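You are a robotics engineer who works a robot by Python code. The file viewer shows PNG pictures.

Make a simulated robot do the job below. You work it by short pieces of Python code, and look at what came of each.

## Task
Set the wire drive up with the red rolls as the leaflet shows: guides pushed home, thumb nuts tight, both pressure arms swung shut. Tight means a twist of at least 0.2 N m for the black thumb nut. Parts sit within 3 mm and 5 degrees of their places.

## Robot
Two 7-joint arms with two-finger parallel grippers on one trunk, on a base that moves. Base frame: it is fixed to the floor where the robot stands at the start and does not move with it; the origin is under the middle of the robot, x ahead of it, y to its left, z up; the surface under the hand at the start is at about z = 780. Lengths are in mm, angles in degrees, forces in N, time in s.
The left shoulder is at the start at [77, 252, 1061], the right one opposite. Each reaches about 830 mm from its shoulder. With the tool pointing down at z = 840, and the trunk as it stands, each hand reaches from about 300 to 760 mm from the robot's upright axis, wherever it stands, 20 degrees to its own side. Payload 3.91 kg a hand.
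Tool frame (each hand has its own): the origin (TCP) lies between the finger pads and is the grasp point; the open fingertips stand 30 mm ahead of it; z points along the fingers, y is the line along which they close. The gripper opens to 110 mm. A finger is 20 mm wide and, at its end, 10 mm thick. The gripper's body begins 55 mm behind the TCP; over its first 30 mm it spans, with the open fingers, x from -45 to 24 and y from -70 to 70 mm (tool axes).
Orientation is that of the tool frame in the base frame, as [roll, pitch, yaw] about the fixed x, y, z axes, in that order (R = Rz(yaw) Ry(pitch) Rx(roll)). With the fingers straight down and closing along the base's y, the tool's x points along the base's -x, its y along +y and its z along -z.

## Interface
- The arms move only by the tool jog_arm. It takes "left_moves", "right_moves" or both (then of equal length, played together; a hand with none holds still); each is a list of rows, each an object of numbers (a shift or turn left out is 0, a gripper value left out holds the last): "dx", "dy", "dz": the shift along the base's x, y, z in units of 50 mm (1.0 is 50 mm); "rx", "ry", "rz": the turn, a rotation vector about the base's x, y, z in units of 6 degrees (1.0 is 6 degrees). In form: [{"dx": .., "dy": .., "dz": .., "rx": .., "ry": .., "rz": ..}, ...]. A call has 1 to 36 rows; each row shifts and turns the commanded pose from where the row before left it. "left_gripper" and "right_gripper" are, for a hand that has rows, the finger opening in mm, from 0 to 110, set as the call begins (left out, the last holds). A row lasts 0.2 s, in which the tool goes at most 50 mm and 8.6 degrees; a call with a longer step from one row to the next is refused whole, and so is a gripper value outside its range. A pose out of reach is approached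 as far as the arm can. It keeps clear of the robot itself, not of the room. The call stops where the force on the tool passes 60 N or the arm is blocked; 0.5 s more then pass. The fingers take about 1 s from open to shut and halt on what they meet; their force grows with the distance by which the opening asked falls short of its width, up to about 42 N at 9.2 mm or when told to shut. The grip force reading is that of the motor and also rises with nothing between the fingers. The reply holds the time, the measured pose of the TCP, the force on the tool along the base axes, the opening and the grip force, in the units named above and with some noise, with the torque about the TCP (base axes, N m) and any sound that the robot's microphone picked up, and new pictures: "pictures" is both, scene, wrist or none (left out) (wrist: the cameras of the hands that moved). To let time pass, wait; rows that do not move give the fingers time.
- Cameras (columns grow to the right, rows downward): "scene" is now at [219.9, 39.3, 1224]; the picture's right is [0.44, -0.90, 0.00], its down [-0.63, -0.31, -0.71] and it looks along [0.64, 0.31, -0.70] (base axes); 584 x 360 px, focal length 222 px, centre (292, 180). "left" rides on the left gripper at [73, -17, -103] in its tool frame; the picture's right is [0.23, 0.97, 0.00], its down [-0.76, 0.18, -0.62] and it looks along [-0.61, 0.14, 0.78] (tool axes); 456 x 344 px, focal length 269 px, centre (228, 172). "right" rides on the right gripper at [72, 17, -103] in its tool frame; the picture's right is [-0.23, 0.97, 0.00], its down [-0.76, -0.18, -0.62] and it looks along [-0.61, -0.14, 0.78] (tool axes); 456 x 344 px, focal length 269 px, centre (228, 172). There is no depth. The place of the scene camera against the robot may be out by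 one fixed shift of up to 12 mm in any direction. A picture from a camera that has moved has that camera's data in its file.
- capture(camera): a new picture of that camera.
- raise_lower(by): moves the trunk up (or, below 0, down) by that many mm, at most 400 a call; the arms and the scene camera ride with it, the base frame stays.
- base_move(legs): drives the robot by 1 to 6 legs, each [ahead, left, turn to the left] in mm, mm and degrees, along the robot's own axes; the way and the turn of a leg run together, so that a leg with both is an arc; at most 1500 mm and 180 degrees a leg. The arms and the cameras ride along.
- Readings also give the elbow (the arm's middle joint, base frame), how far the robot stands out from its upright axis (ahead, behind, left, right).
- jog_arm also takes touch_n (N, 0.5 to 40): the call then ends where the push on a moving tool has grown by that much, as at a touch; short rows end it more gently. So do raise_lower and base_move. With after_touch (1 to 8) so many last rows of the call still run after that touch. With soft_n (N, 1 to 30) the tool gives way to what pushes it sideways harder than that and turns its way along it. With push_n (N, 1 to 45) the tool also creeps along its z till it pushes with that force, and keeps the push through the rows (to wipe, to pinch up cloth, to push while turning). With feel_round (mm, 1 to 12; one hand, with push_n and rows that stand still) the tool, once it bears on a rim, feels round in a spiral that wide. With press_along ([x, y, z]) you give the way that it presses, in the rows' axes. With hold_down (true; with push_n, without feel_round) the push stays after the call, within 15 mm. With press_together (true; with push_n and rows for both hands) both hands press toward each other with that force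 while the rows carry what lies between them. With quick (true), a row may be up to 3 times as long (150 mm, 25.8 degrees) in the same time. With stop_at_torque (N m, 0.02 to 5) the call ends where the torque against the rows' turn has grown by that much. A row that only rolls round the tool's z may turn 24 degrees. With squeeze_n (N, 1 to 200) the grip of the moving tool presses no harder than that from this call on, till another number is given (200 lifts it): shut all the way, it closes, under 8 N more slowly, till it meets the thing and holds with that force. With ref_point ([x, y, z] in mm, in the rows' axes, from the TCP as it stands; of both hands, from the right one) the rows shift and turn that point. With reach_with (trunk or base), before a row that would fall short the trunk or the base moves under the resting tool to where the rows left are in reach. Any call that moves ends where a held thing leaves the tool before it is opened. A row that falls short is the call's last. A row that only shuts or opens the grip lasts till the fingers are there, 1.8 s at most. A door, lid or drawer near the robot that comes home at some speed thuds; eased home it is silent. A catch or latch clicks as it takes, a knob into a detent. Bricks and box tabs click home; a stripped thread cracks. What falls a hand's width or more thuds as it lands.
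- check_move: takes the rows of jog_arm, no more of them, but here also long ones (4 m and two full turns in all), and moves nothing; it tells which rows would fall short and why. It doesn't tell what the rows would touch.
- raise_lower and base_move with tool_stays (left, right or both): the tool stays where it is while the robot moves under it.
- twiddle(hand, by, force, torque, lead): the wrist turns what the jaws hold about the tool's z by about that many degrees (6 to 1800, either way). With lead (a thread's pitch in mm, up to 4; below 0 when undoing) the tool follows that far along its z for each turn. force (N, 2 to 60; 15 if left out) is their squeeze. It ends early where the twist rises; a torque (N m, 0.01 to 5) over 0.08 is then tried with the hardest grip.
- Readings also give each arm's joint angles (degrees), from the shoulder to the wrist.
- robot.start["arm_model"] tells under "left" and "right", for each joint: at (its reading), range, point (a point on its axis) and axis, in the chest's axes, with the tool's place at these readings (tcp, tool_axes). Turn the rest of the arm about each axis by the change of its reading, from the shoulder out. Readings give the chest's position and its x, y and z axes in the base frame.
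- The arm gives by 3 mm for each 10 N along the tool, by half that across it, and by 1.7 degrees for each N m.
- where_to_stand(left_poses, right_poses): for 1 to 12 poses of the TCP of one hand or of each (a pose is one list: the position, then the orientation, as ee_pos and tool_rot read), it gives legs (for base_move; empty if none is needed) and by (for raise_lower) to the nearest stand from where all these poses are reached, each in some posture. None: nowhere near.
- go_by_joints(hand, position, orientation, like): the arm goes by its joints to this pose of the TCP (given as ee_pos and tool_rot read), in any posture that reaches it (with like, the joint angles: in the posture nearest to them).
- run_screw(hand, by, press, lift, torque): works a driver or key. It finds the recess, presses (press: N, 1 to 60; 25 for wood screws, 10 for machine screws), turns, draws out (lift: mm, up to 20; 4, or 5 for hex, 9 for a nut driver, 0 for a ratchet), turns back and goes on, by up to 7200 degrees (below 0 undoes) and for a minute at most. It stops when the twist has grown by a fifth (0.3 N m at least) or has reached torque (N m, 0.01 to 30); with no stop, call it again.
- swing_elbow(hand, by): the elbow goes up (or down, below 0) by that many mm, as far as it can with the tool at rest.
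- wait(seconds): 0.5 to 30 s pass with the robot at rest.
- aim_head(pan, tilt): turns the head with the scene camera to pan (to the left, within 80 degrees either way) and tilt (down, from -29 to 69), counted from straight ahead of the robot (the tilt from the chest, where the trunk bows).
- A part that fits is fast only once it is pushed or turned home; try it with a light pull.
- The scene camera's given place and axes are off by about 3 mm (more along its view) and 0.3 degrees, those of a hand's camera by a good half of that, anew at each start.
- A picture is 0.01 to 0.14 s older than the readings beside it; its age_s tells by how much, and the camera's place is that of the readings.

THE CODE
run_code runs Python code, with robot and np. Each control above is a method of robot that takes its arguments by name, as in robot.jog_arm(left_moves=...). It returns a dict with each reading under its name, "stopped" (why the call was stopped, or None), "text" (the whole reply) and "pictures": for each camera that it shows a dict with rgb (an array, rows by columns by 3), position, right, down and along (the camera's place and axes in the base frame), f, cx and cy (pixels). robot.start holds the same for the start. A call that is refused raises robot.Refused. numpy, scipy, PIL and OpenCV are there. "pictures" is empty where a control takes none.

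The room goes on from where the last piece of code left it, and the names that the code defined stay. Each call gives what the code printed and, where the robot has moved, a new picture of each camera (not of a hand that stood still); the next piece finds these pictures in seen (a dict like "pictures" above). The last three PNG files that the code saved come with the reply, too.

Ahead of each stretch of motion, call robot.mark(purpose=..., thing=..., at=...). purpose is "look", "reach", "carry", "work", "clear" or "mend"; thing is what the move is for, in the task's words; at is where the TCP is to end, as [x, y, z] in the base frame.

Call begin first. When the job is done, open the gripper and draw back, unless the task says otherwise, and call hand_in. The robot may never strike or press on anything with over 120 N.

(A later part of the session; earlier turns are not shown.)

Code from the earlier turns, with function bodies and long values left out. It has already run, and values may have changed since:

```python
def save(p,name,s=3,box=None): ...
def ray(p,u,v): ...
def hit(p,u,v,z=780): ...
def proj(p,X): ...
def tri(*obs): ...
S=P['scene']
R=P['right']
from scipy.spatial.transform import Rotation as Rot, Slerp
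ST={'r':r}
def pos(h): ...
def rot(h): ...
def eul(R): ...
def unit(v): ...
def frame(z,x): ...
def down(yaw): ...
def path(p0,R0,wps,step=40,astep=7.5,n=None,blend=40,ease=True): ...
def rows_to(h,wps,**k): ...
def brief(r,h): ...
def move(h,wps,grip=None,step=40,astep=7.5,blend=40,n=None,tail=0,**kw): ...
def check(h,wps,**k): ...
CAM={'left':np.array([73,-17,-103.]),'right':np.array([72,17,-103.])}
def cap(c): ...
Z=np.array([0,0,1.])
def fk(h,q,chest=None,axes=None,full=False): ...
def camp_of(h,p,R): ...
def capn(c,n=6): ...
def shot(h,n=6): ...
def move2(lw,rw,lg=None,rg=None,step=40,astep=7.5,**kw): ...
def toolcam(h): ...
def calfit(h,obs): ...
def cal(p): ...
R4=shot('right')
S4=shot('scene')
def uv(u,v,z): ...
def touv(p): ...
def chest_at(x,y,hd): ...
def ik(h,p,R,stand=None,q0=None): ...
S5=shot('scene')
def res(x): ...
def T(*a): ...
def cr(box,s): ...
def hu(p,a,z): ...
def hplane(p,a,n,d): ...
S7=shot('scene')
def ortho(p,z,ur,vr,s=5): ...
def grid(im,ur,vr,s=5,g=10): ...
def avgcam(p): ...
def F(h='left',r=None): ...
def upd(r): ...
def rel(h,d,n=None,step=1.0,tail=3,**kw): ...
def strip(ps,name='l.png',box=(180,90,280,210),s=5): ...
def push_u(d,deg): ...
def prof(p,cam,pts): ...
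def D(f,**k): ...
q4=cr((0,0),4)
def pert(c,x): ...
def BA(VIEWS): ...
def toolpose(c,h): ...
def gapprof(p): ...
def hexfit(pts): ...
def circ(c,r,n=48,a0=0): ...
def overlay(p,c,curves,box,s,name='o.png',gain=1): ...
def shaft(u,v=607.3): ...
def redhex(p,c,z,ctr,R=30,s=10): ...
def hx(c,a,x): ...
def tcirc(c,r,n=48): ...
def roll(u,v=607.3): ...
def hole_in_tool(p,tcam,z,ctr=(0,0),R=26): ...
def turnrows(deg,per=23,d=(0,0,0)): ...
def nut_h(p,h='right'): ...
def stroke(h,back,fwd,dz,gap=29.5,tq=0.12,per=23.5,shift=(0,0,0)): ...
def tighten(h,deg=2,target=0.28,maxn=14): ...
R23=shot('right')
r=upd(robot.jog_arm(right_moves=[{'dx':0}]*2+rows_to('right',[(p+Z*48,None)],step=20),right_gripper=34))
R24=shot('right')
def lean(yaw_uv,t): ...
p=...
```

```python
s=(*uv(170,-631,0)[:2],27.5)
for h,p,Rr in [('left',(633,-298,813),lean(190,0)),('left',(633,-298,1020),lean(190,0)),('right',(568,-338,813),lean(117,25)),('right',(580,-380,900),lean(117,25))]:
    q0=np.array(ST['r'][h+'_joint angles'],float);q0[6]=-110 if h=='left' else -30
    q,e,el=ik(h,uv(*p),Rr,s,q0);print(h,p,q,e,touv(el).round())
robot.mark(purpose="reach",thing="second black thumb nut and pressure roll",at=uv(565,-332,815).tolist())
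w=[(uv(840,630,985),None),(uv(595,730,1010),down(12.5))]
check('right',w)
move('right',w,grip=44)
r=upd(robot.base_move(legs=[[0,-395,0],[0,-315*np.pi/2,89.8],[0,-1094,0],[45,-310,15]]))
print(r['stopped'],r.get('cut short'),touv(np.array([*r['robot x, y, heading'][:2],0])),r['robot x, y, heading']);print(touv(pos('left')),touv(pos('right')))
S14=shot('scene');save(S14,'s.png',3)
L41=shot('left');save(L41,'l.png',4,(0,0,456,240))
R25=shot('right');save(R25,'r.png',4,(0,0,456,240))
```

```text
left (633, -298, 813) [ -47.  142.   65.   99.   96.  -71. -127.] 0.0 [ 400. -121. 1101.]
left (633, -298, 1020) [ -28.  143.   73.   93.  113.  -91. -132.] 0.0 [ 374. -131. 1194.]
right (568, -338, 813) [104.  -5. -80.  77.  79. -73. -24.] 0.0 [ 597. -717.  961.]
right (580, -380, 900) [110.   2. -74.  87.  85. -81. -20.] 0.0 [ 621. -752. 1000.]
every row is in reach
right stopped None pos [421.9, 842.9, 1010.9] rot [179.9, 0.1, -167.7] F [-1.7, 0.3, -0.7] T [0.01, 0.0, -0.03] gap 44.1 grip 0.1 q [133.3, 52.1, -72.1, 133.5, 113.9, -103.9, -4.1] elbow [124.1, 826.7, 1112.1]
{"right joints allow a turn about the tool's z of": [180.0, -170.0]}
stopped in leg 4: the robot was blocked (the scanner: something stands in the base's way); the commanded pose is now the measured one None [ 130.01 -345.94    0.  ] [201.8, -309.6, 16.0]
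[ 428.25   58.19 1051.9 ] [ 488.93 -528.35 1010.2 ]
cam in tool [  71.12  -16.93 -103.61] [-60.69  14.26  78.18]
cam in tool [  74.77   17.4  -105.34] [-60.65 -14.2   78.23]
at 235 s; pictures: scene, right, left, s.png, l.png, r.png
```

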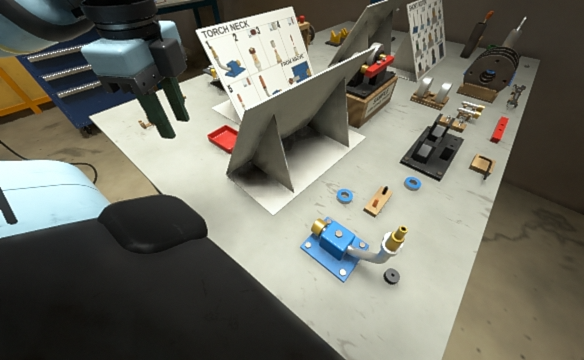

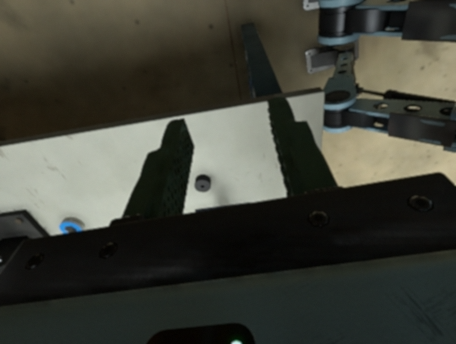

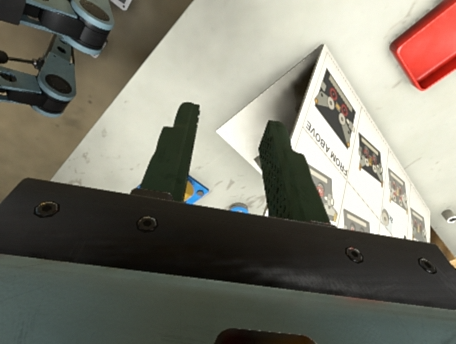

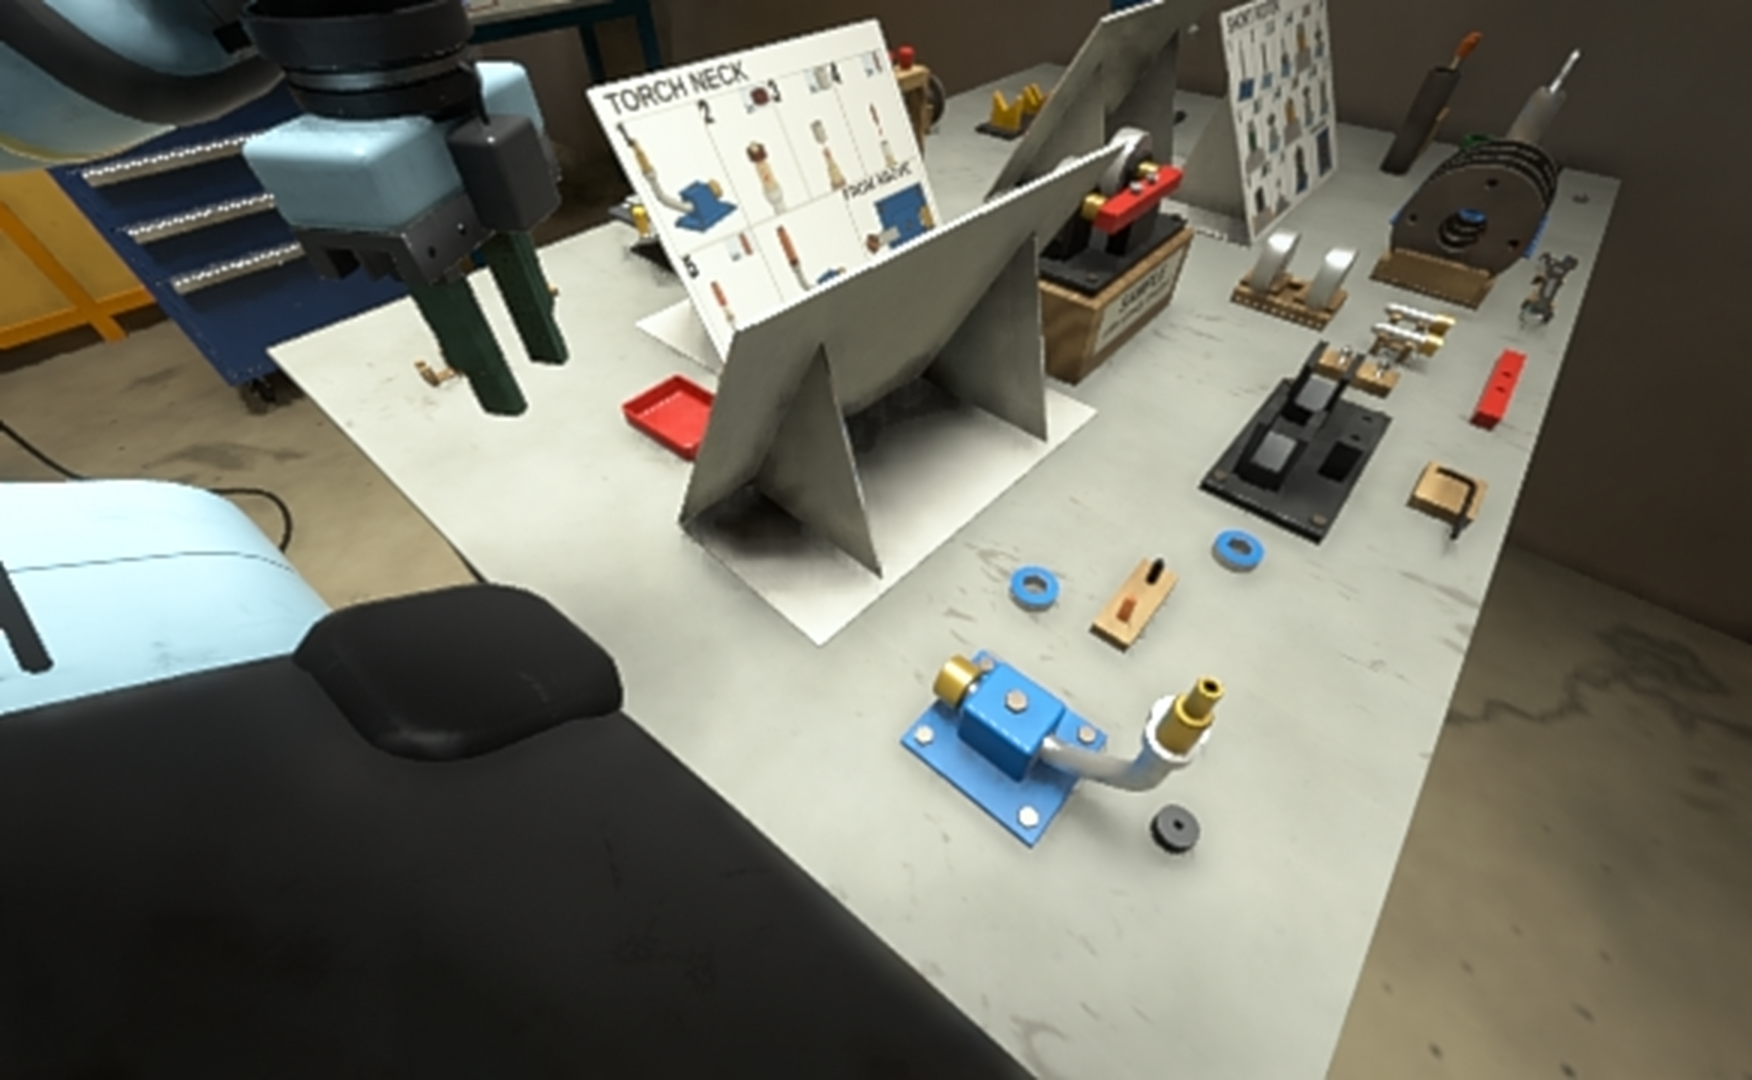

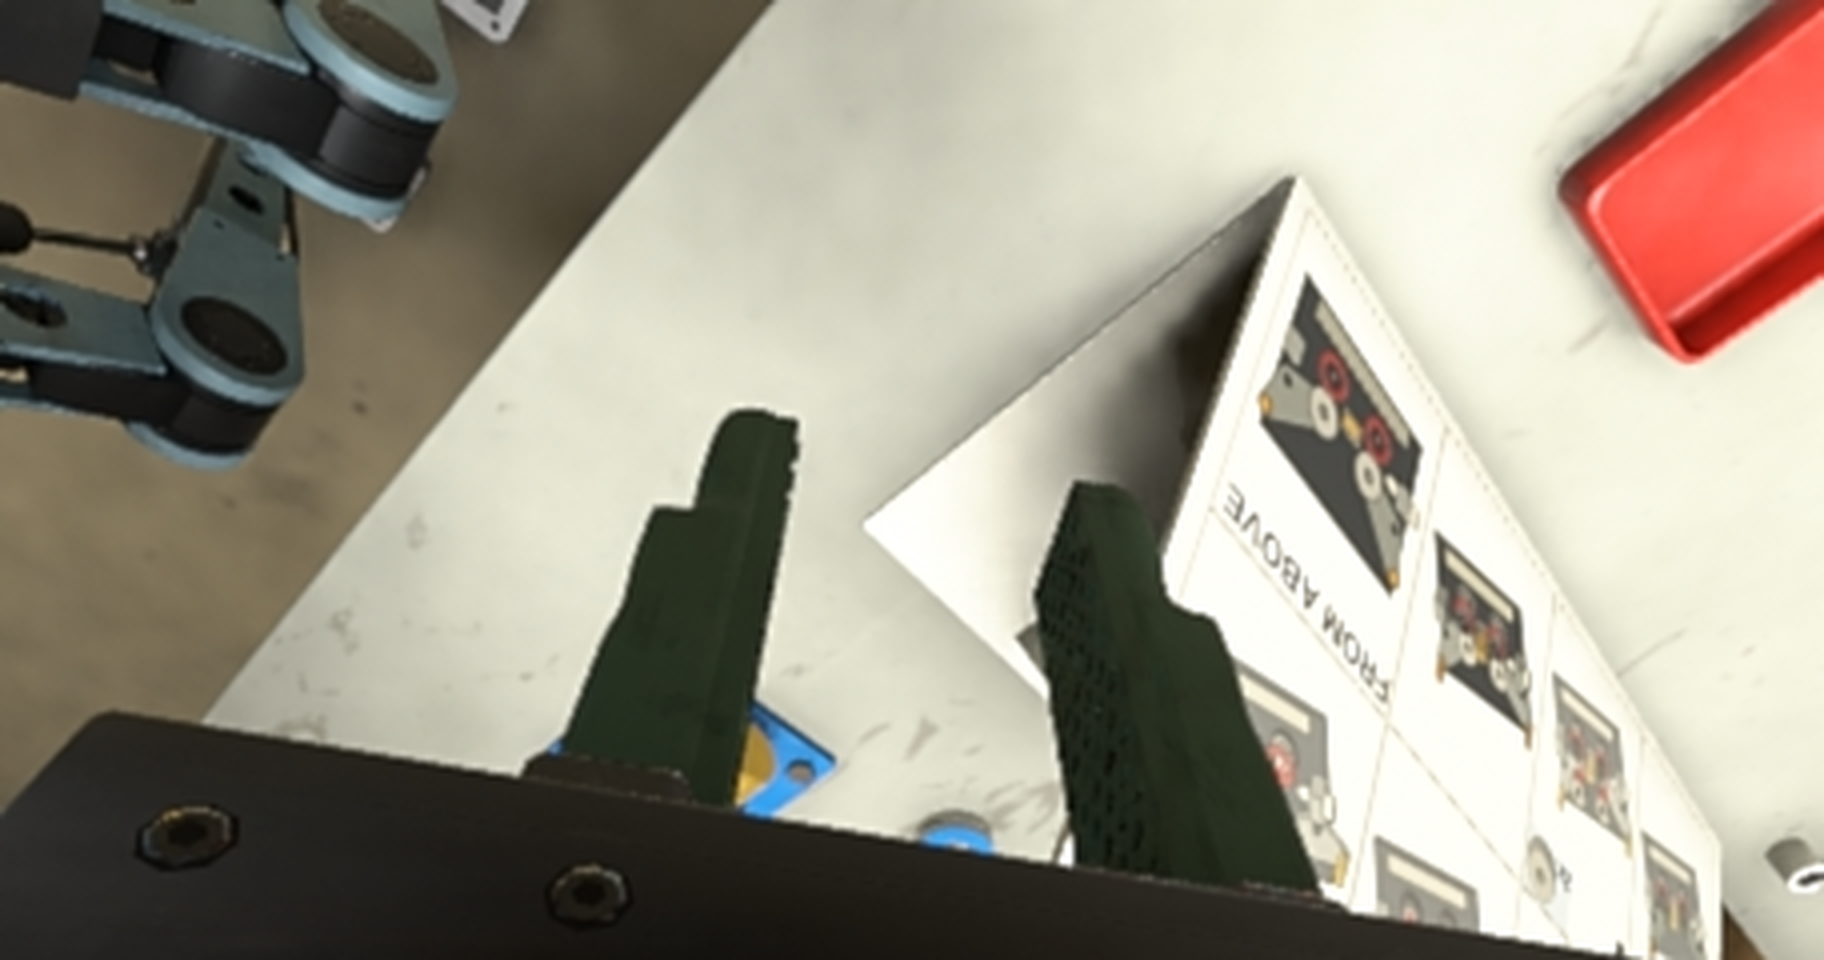

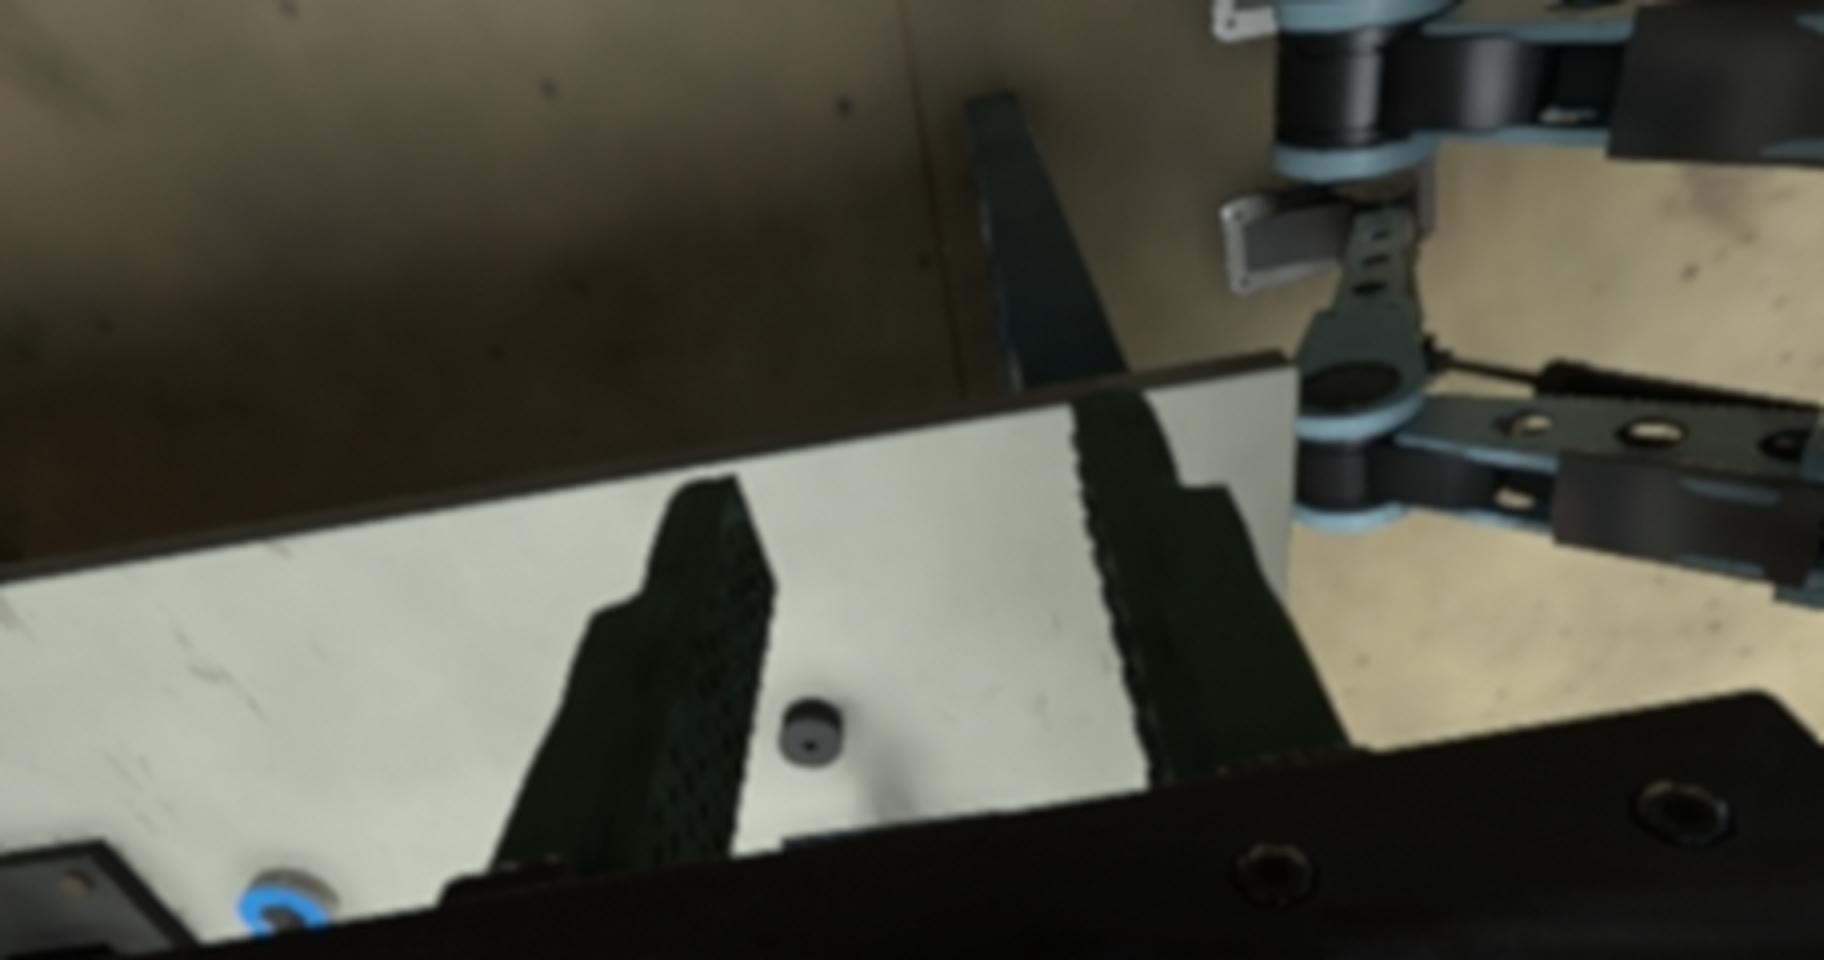

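```python
print('nut',T((avgcam(R25),*q4(811,745)),(avgcam(R4),*q4(992,722))),hu(avgcam(R25),q4(811,745),794),hu(S14,(1178/3,825/3),794))
print('tip',T((S14,1212/3,686/3),(S4,1124/3,398/3),(S,1500/3,575/3)))
print('leaf top',T((S14,735/3,328/3),(S4,684/3,357/3)))
RT=lean(117,25)
NB=hit(avgcam(R25),*q4(811,745),794)-Z*7   # nut centre
GT=np.array([3.0,0,26.5])   # nut centre in the tool frame
pg=NB-RT.apply(GT);print(touv(pg),[touv(pg+RT.apply([x,0,30])) for x in(-10,10)])
zt_=RT.apply([0,0,1])
w=[(uv(560,-460,960),lean(80,17)),(pg-zt_*70,RT)]
check('right',w+[(pg,RT)])
move('right',w,blend=25,tail=1,astep=8.3);F('right')
R26=shot('right');save(R26,'r.png',4,(0,0,456,240))
S15=shot('scene');save(S15,'s.png',4,(250,80,584,360))
```

```text
nut (array([ 564.9, -328.1,  792.5]), array([0.3, 0.3])) [ 564.8 -329.1  794. ] [ 564.4 -325.1  794. ]
tip (array([ 551. , -294.1,  945.2]), array([0.6, 1.1, 0.8]))
leaf top (array([ 519.7,  -18.4, 1035.4]), array([0.2, 0.2]))
[ 568.61 -336.67  812.29] [array([ 558.74, -317.3 ,  789.32]), array([ 566.97, -333.45,  780.87])]
every row is in reach
right stopped None pos [645.0, -229.0, 874.7] rot [-180.0, 25.1, -50.4] F [-0.2, -1.0, -0.5] T [-0.03, 0.03, -0.01] gap 44.1 grip 0.1 q [110.0, 31.8, -77.7, 107.5, 97.8, -79.1, -40.2] elbow [663.6, -595.3, 1004.5]
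{"right joints allow a turn about the tool's z of": [250.0, -130.0], 'stops so far': 1}
tcp [ 580.15 -363.18  874.7 ] Fuv [-0.41 -0.93 -0.5 ] Tuv [-0.02  0.04 -0.01]
cam in tool [  73.42   16.78 -104.85] [-60.76 -14.4   78.11]
at 237 s; pictures: scene, right, r.png, s.png
```

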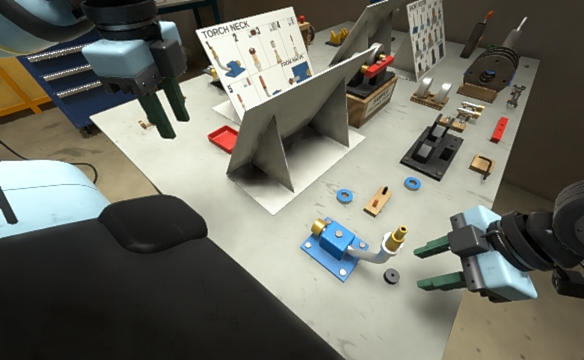

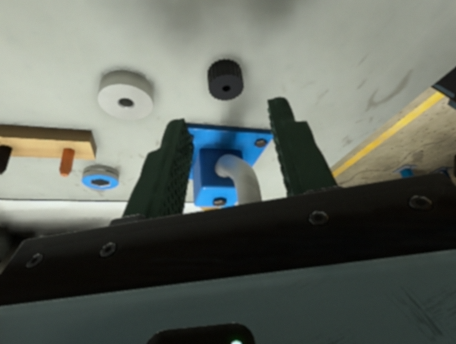

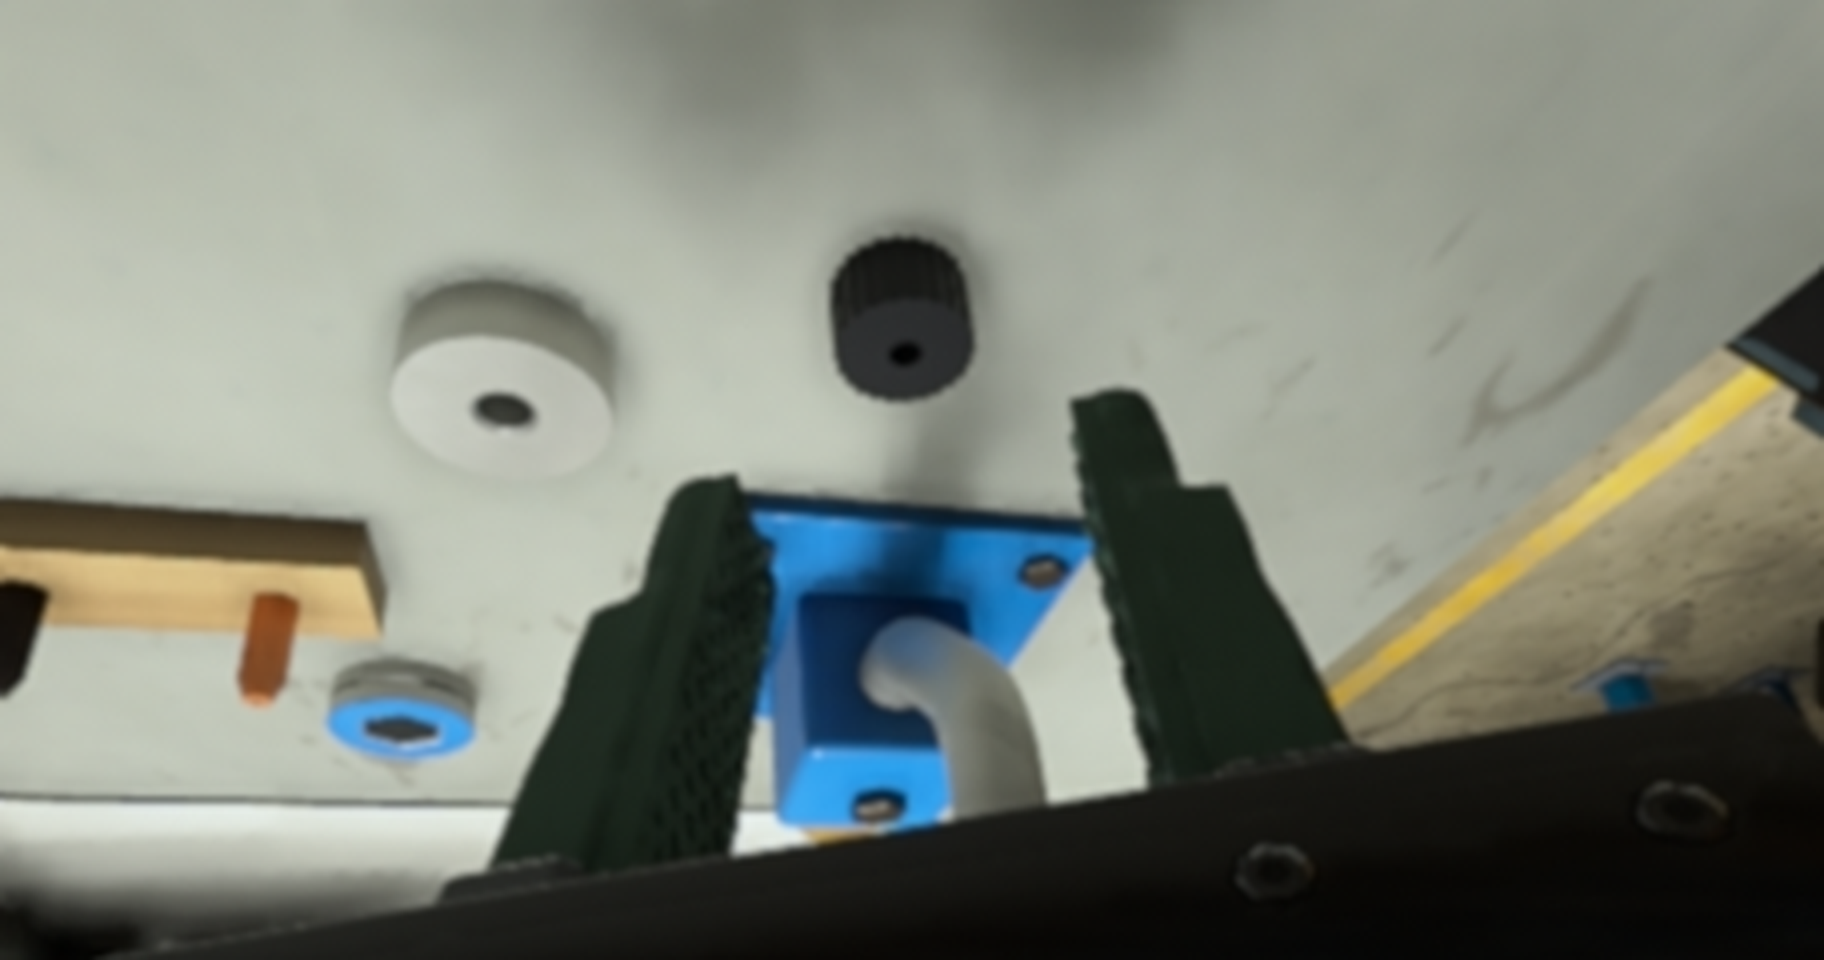

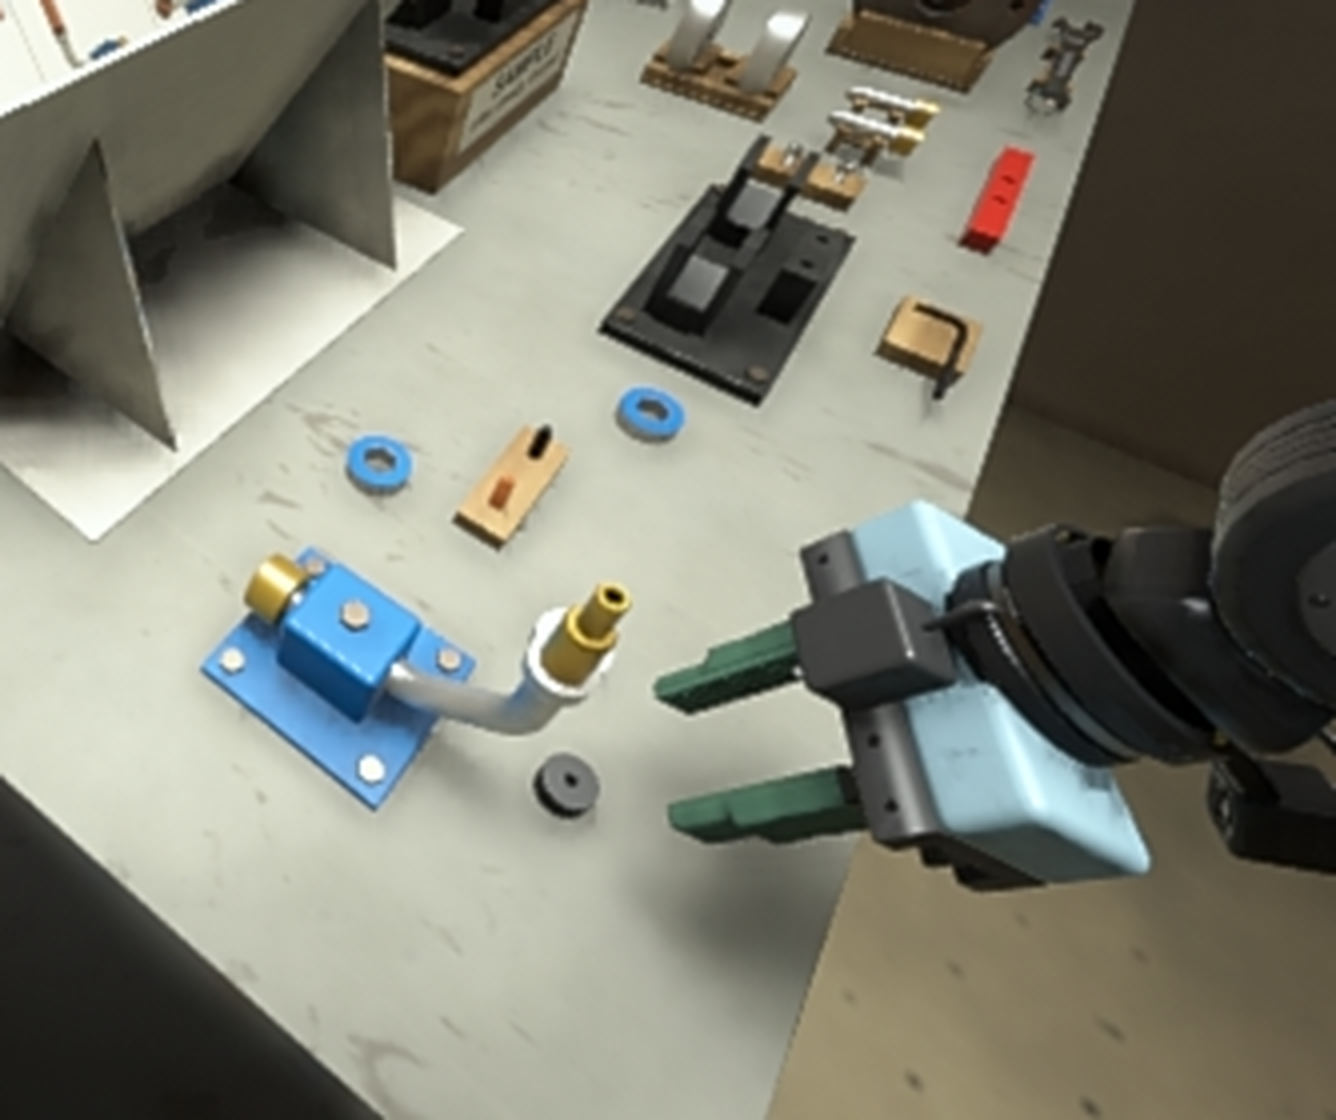

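```python
C=cal(R26)
print(hu(C,q4(906,354),794),T((C,*q4(906,354)),(avgcam(R4),*q4(992,722))),'white',hu(avgcam(R26),q4(505,411),792),np.linalg.norm(hit(C,*q4(390,392),792)-hit(C,*q4(612,425),792)))
NB=hit(C,*q4(906,354),794)-Z*7
pg=NB-RT.apply(GT)+Z*1.5
r=move('right',[(pg-zt_*25,None)],grip=40,step=15)
r=move('right',[(pg,None)],step=4,touch_n=4);F('right')
R27=shot('right')
def wcirc(c,r): return circ(np.array(c),r)
overlay(R27,cal(R27),[wcirc(NB+Z*7,13),wcirc(NB+Z*7,3),wcirc(NB-Z*7,13)],(170,80,290,180),10,'o.png',1.8);
```

```text
[ 563.9 -326.3  794. ] (array([ 563.7, -327.5,  794.5]), array([0.8, 0.8])) white [ 635.6 -297.8  792. ] 39.4702157274649
right stopped None pos [634.9, -211.9, 837.1] rot [-180.0, 25.1, -50.5] F [-0.2, 0.2, 0.5] T [-0.02, 0.01, -0.02] gap 39.8 grip 0.1 q [107.5, 29.1, -81.3, 106.4, 93.7, -75.1, -39.3] elbow [663.5, -582.7, 989.4]
{"right joints allow a turn about the tool's z of": [210.0, -130.0], 'stops so far': 1}
right stopped None pos [626.0, -201.4, 813.5] rot [-180.0, 25.1, -50.4] F [-0.2, 0.0, -0.3] T [0.04, 0.04, 0.04] gap 39.8 grip 0.1 q [105.3, 27.5, -82.7, 105.7, 90.8, -73.3, -38.8] elbow [663.5, -571.1, 976.6]
{"right joints allow a turn about the tool's z of": [210.0, -130.0], 'stops so far': 1}
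tcp [ 567.57 -332.12  813.5 ] Fuv [-0.2   0.04 -0.3 ] Tuv [0.05 0.03 0.04]
cam in tool [  73.49   17.23 -105.98] [-60.81 -14.55  78.04]
at 240 s; pictures: scene, right, o.png
```

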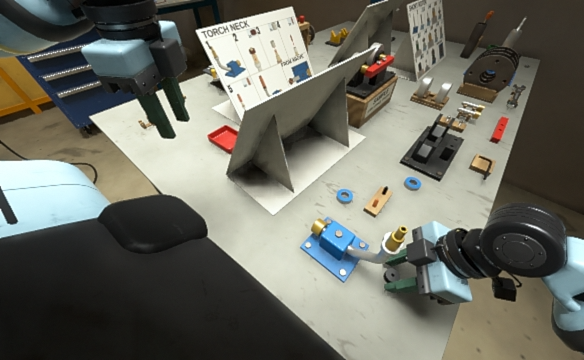

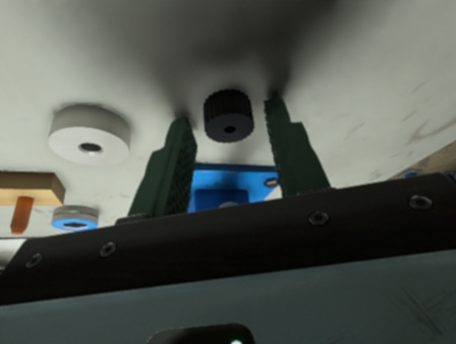

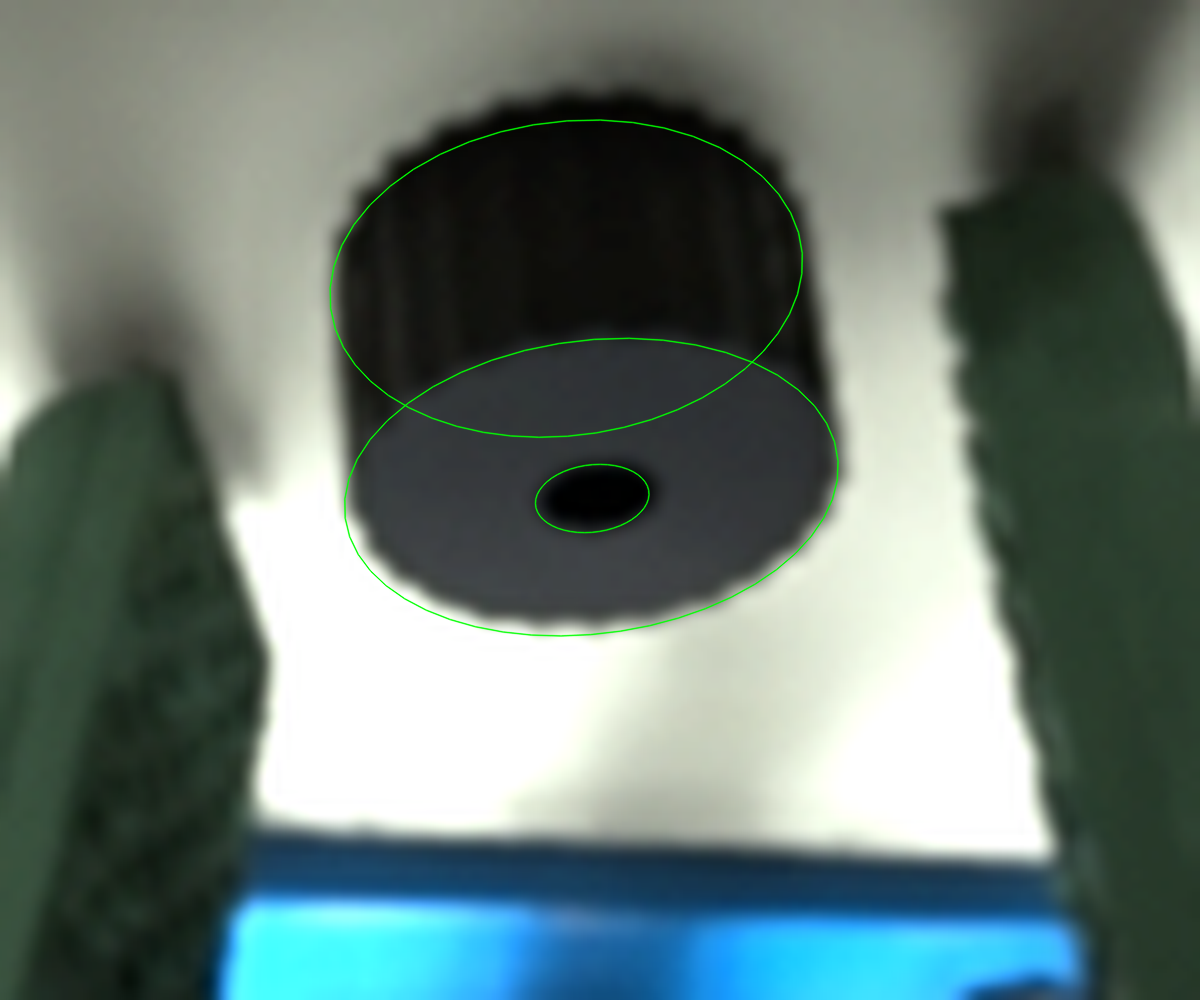

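```python
r=upd(robot.jog_arm(right_moves=[{'dx':0}],right_gripper=0));brief(r,'right');F('right')
R28=shot('right')
robot.mark(purpose="carry",thing="black thumb nut",at=uv(490,-545,1010).tolist())
p=pos('right')
w=[(p-zt_*70,None),(uv(540,-480,960),None),(uv(490,-545,1010),None)]
check('right',w)
move('right',w,step=30,blend=20)
R29=shot('right')
strip([R28,R29],name='r.png',box=(180,75,280,165),s=8)
s=(*uv(125,-620,0)[:2],26)
for h,p,Rr in [('left',(635,-298,813),lean(190,0)),('left',(635,-298,1020),lean(190,0))]:
    q0=np.array(ST['r'][h+'_joint angles'],float);q0[6]=-110
    q,e,el=ik(h,uv(*p),Rr,s,q0);print(h,p,q,e,touv(el).round())
```

```text
right stopped None pos [626.0, -201.4, 813.6] rot [-180.0, 25.1, -50.4] F [-0.2, 0.1, 0.0] T [-0.02, -0.02, 0.01] gap 23.7 grip 42.2 q [105.3, 27.5, -82.7, 105.7, 90.8, -73.3, -38.8] elbow [663.5, -571.1, 976.6]
{'left_mean force': [0.09, 0.3, 0.1], 'right_mean force': [0.14, 0.03, -0.31], "right joints allow a turn about the tool's z of": [210.0, -130.0], 'stops so far': 1}
tcp [ 567.57 -332.12  813.6 ] Fuv [ 0.14 -0.   -0.31] Tuv [-0.02 -0.02  0.01]
cam in tool [  73.53   17.23 -105.89] [-60.82 -14.56  78.03]
every row is in reach
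right stopped None pos [595.2, -427.2, 1009.7] rot [-180.0, 25.1, -50.4] F [0.8, 0.1, -0.1] T [0.03, 0.01, 0.01] gap 23.5 grip 42.3 q [120.1, 65.6, -62.7, 129.0, 124.2, -92.3, -44.2] elbow [577.6, -764.8, 1068.2]
{"right joints allow a turn about the tool's z of": [220.0, -140.0], 'stops so far': 1}
cam in tool [  73.37   16.4  -105.71] [-60.69 -14.39  78.18]
left (635, -298, 813) [ -58.  145.   80.   88.   90.  -80. -130.] 0.0 [ 383. -127. 1056.]
left (635, -298, 1020) [ -41.  145.   90.   85.  103.  -99. -132.] 7.6 [ 371. -131. 1145.]
at 244 s; pictures: scene, right, r.png
```

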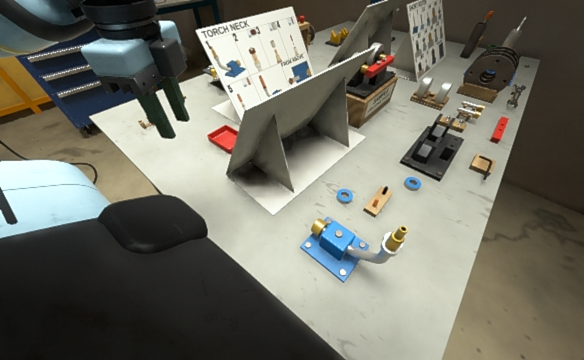

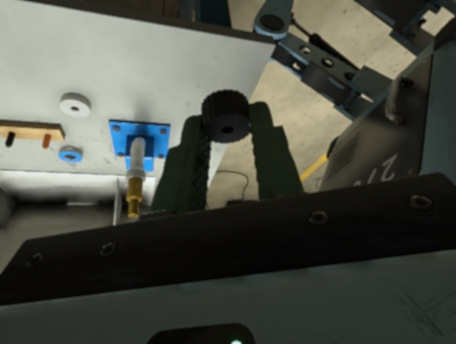

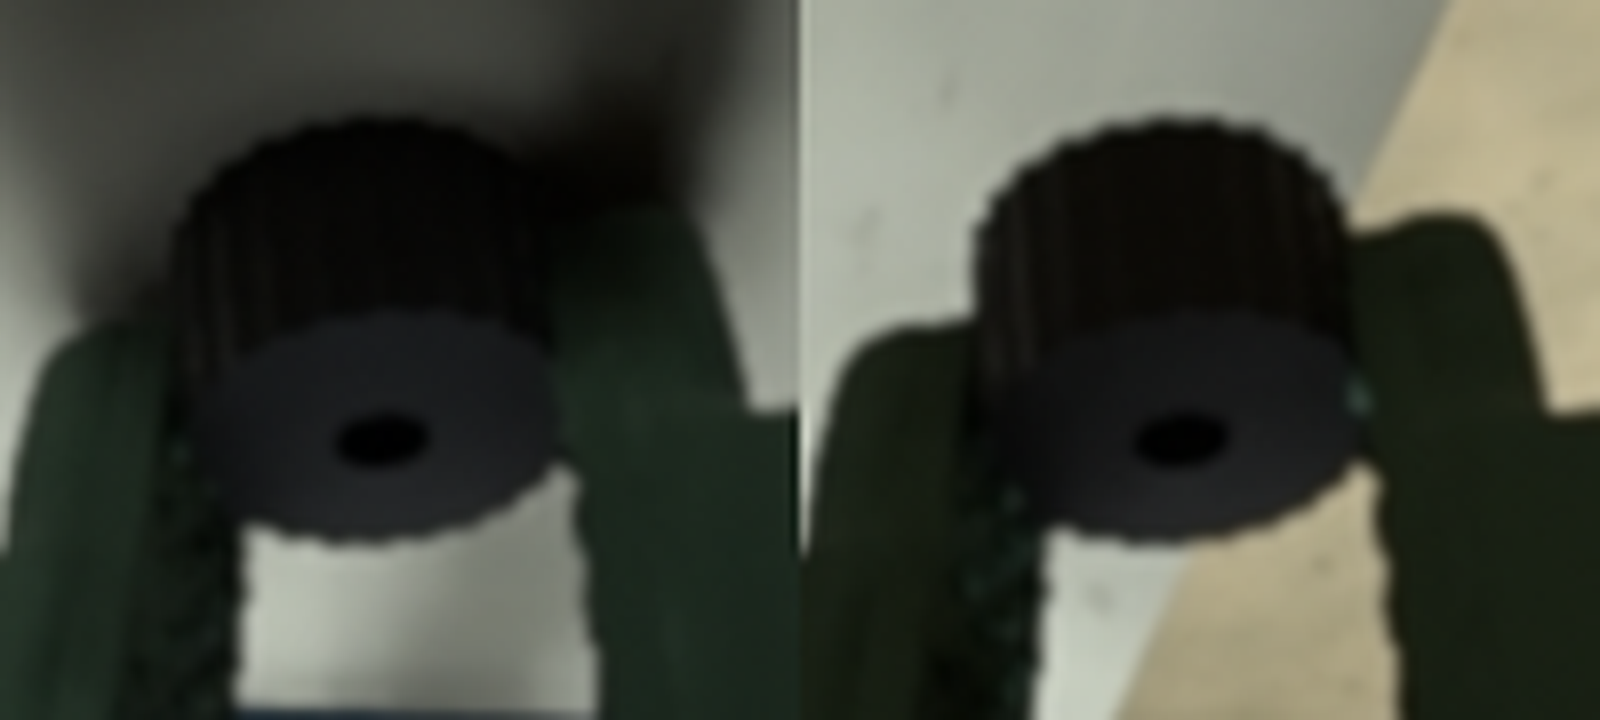

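```python
robot.mark(purpose="reach",thing="pressure roll",at=uv(635,-298,813).tolist())
r=upd(robot.base_move(legs=[[-37,-198,0],[20,-124,10]]))
print(r['stopped'],r.get('cut short'),touv(np.array([*r['robot x, y, heading'][:2],0])),r['robot x, y, heading']);print(touv(pos('left')),touv(pos('right')),r['left_tool_rot'])
RW=lean(185,0)
w=[(uv(560,-280,1030),lean(215,0)),(uv(645,-298,1000),RW),(uv(640,-298,880),RW)]
check('left',w+[(uv(635,-298,813),RW)])
S16=shot('scene');save(S16,'s.png',3)
```

```text
None None [ 139.16 -668.26    0.  ] [280.5, -622.3, 25.9]
[ 362.97 -220.08 1050.7 ] [ 531.86 -800.9  1009.7 ] [179.8, 0.3, 145.6]
every row is in reach
at 248 s; pictures: scene, right, left, s.png
```

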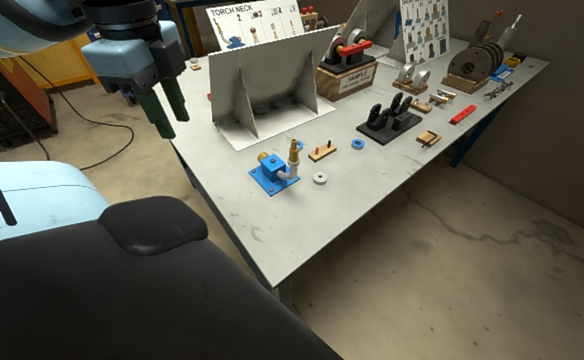

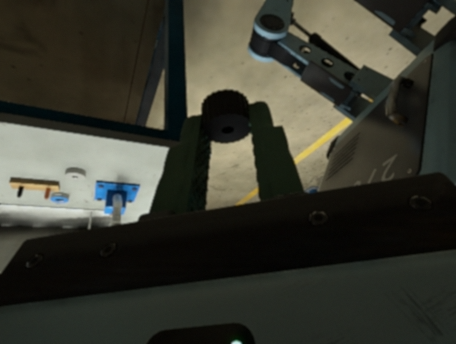

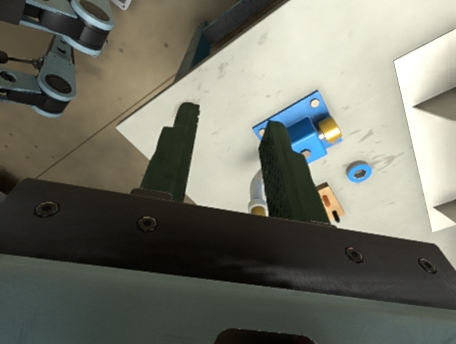

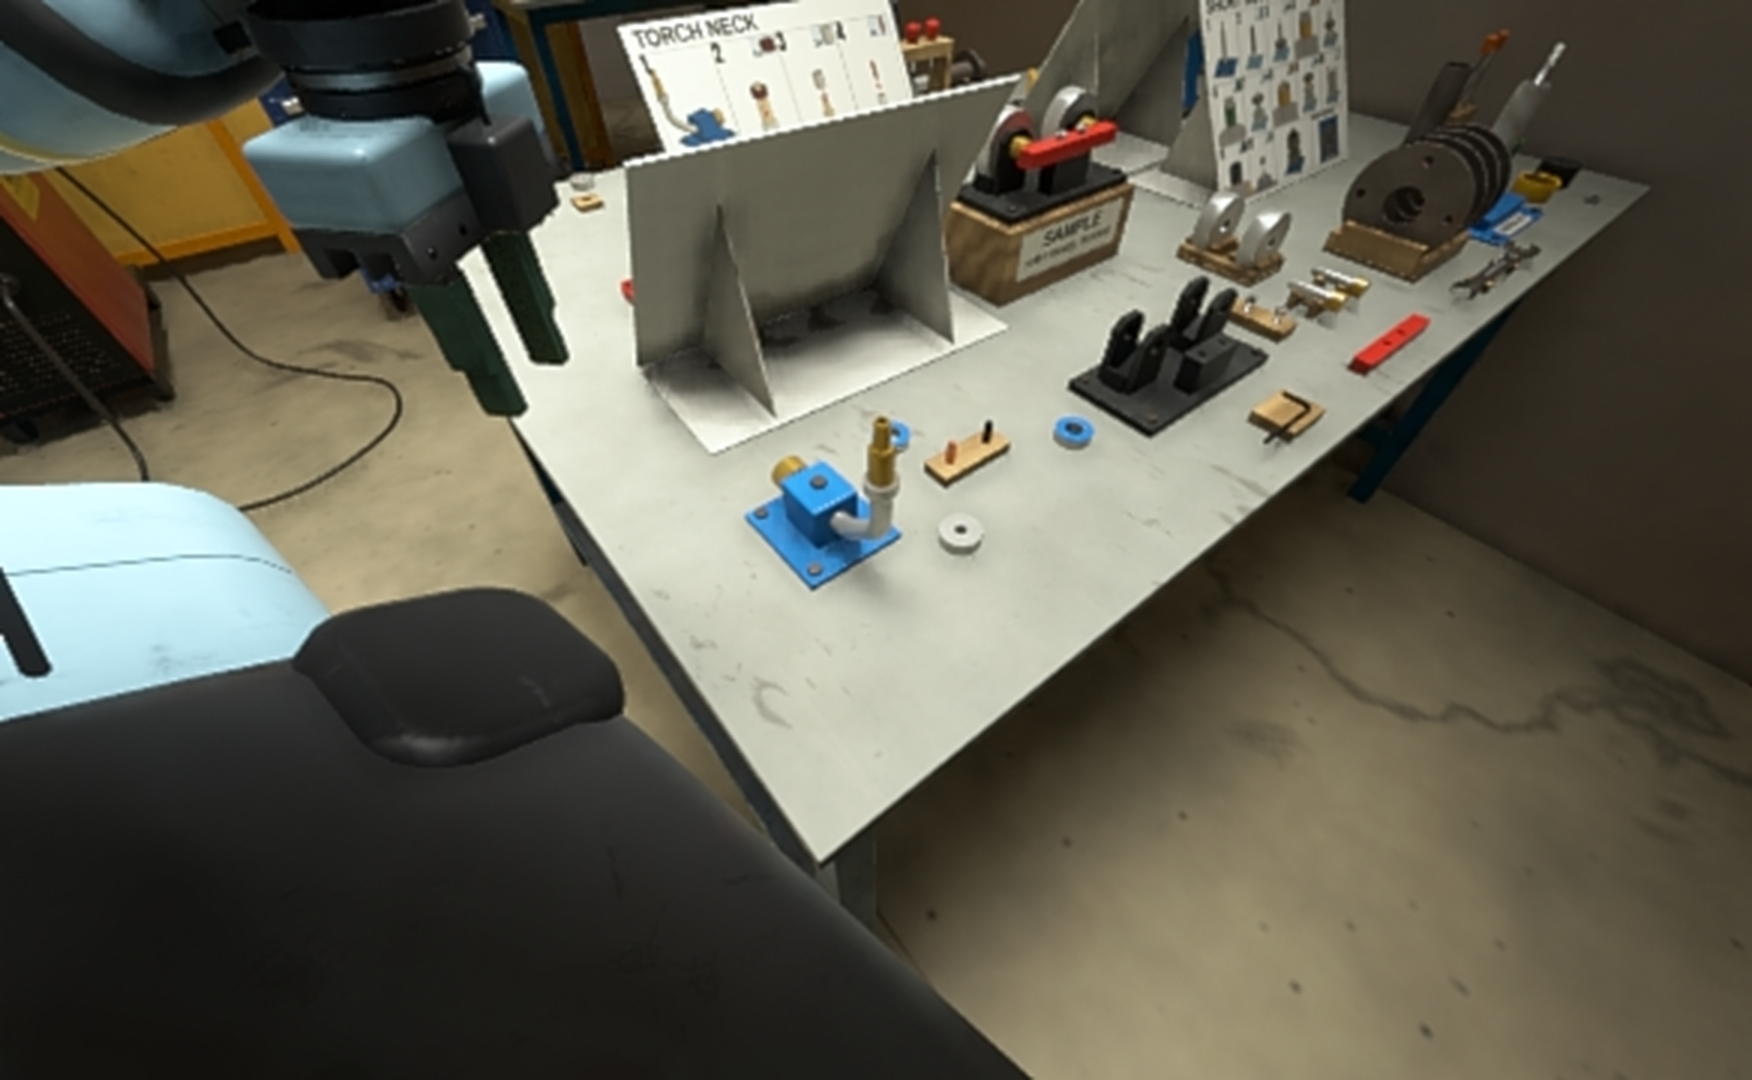

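```python
move('left',w,grip=62,blend=20,astep=8.3,step=35,tail=1);F('left')
print(touv(np.array(ST['r']['left_elbow'])))
L42=shot('left');S17=shot('scene');save(S17,'s.png',5,(150,30,450,250))
overlay(L42,cal(L42),[circ(uv(635.6,-297.8,792),20),circ(uv(635.6,-297.8,792),5)],(180,40,290,140),10,'o.png',1.0);
```

```text
left stopped None pos [689.3, -149.3, 880.4] rot [179.7, 0.0, 17.5] F [0.3, 0.5, -0.6] T [0.01, -0.06, -0.02] gap 62.4 grip 0.1 q [-42.3, 139.9, 68.6, 89.8, 102.2, -78.8, -142.2] elbow [392.9, -71.9, 1124.3]
{"left joints allow a turn about the tool's z of": [30.0, -320.0], 'stops so far': 1}
tcp [ 640.65 -294.95  880.4 ] Fuv [ 0.4   0.42 -0.6 ] Tuv [-0.   -0.06 -0.02]
[ 368.02 -155.23 1124.3 ]
cam in tool [  73.7   -14.7  -103.48] [-60.67  14.3   78.19]
at 252 s; pictures: scene, left, s.png, o.png
```

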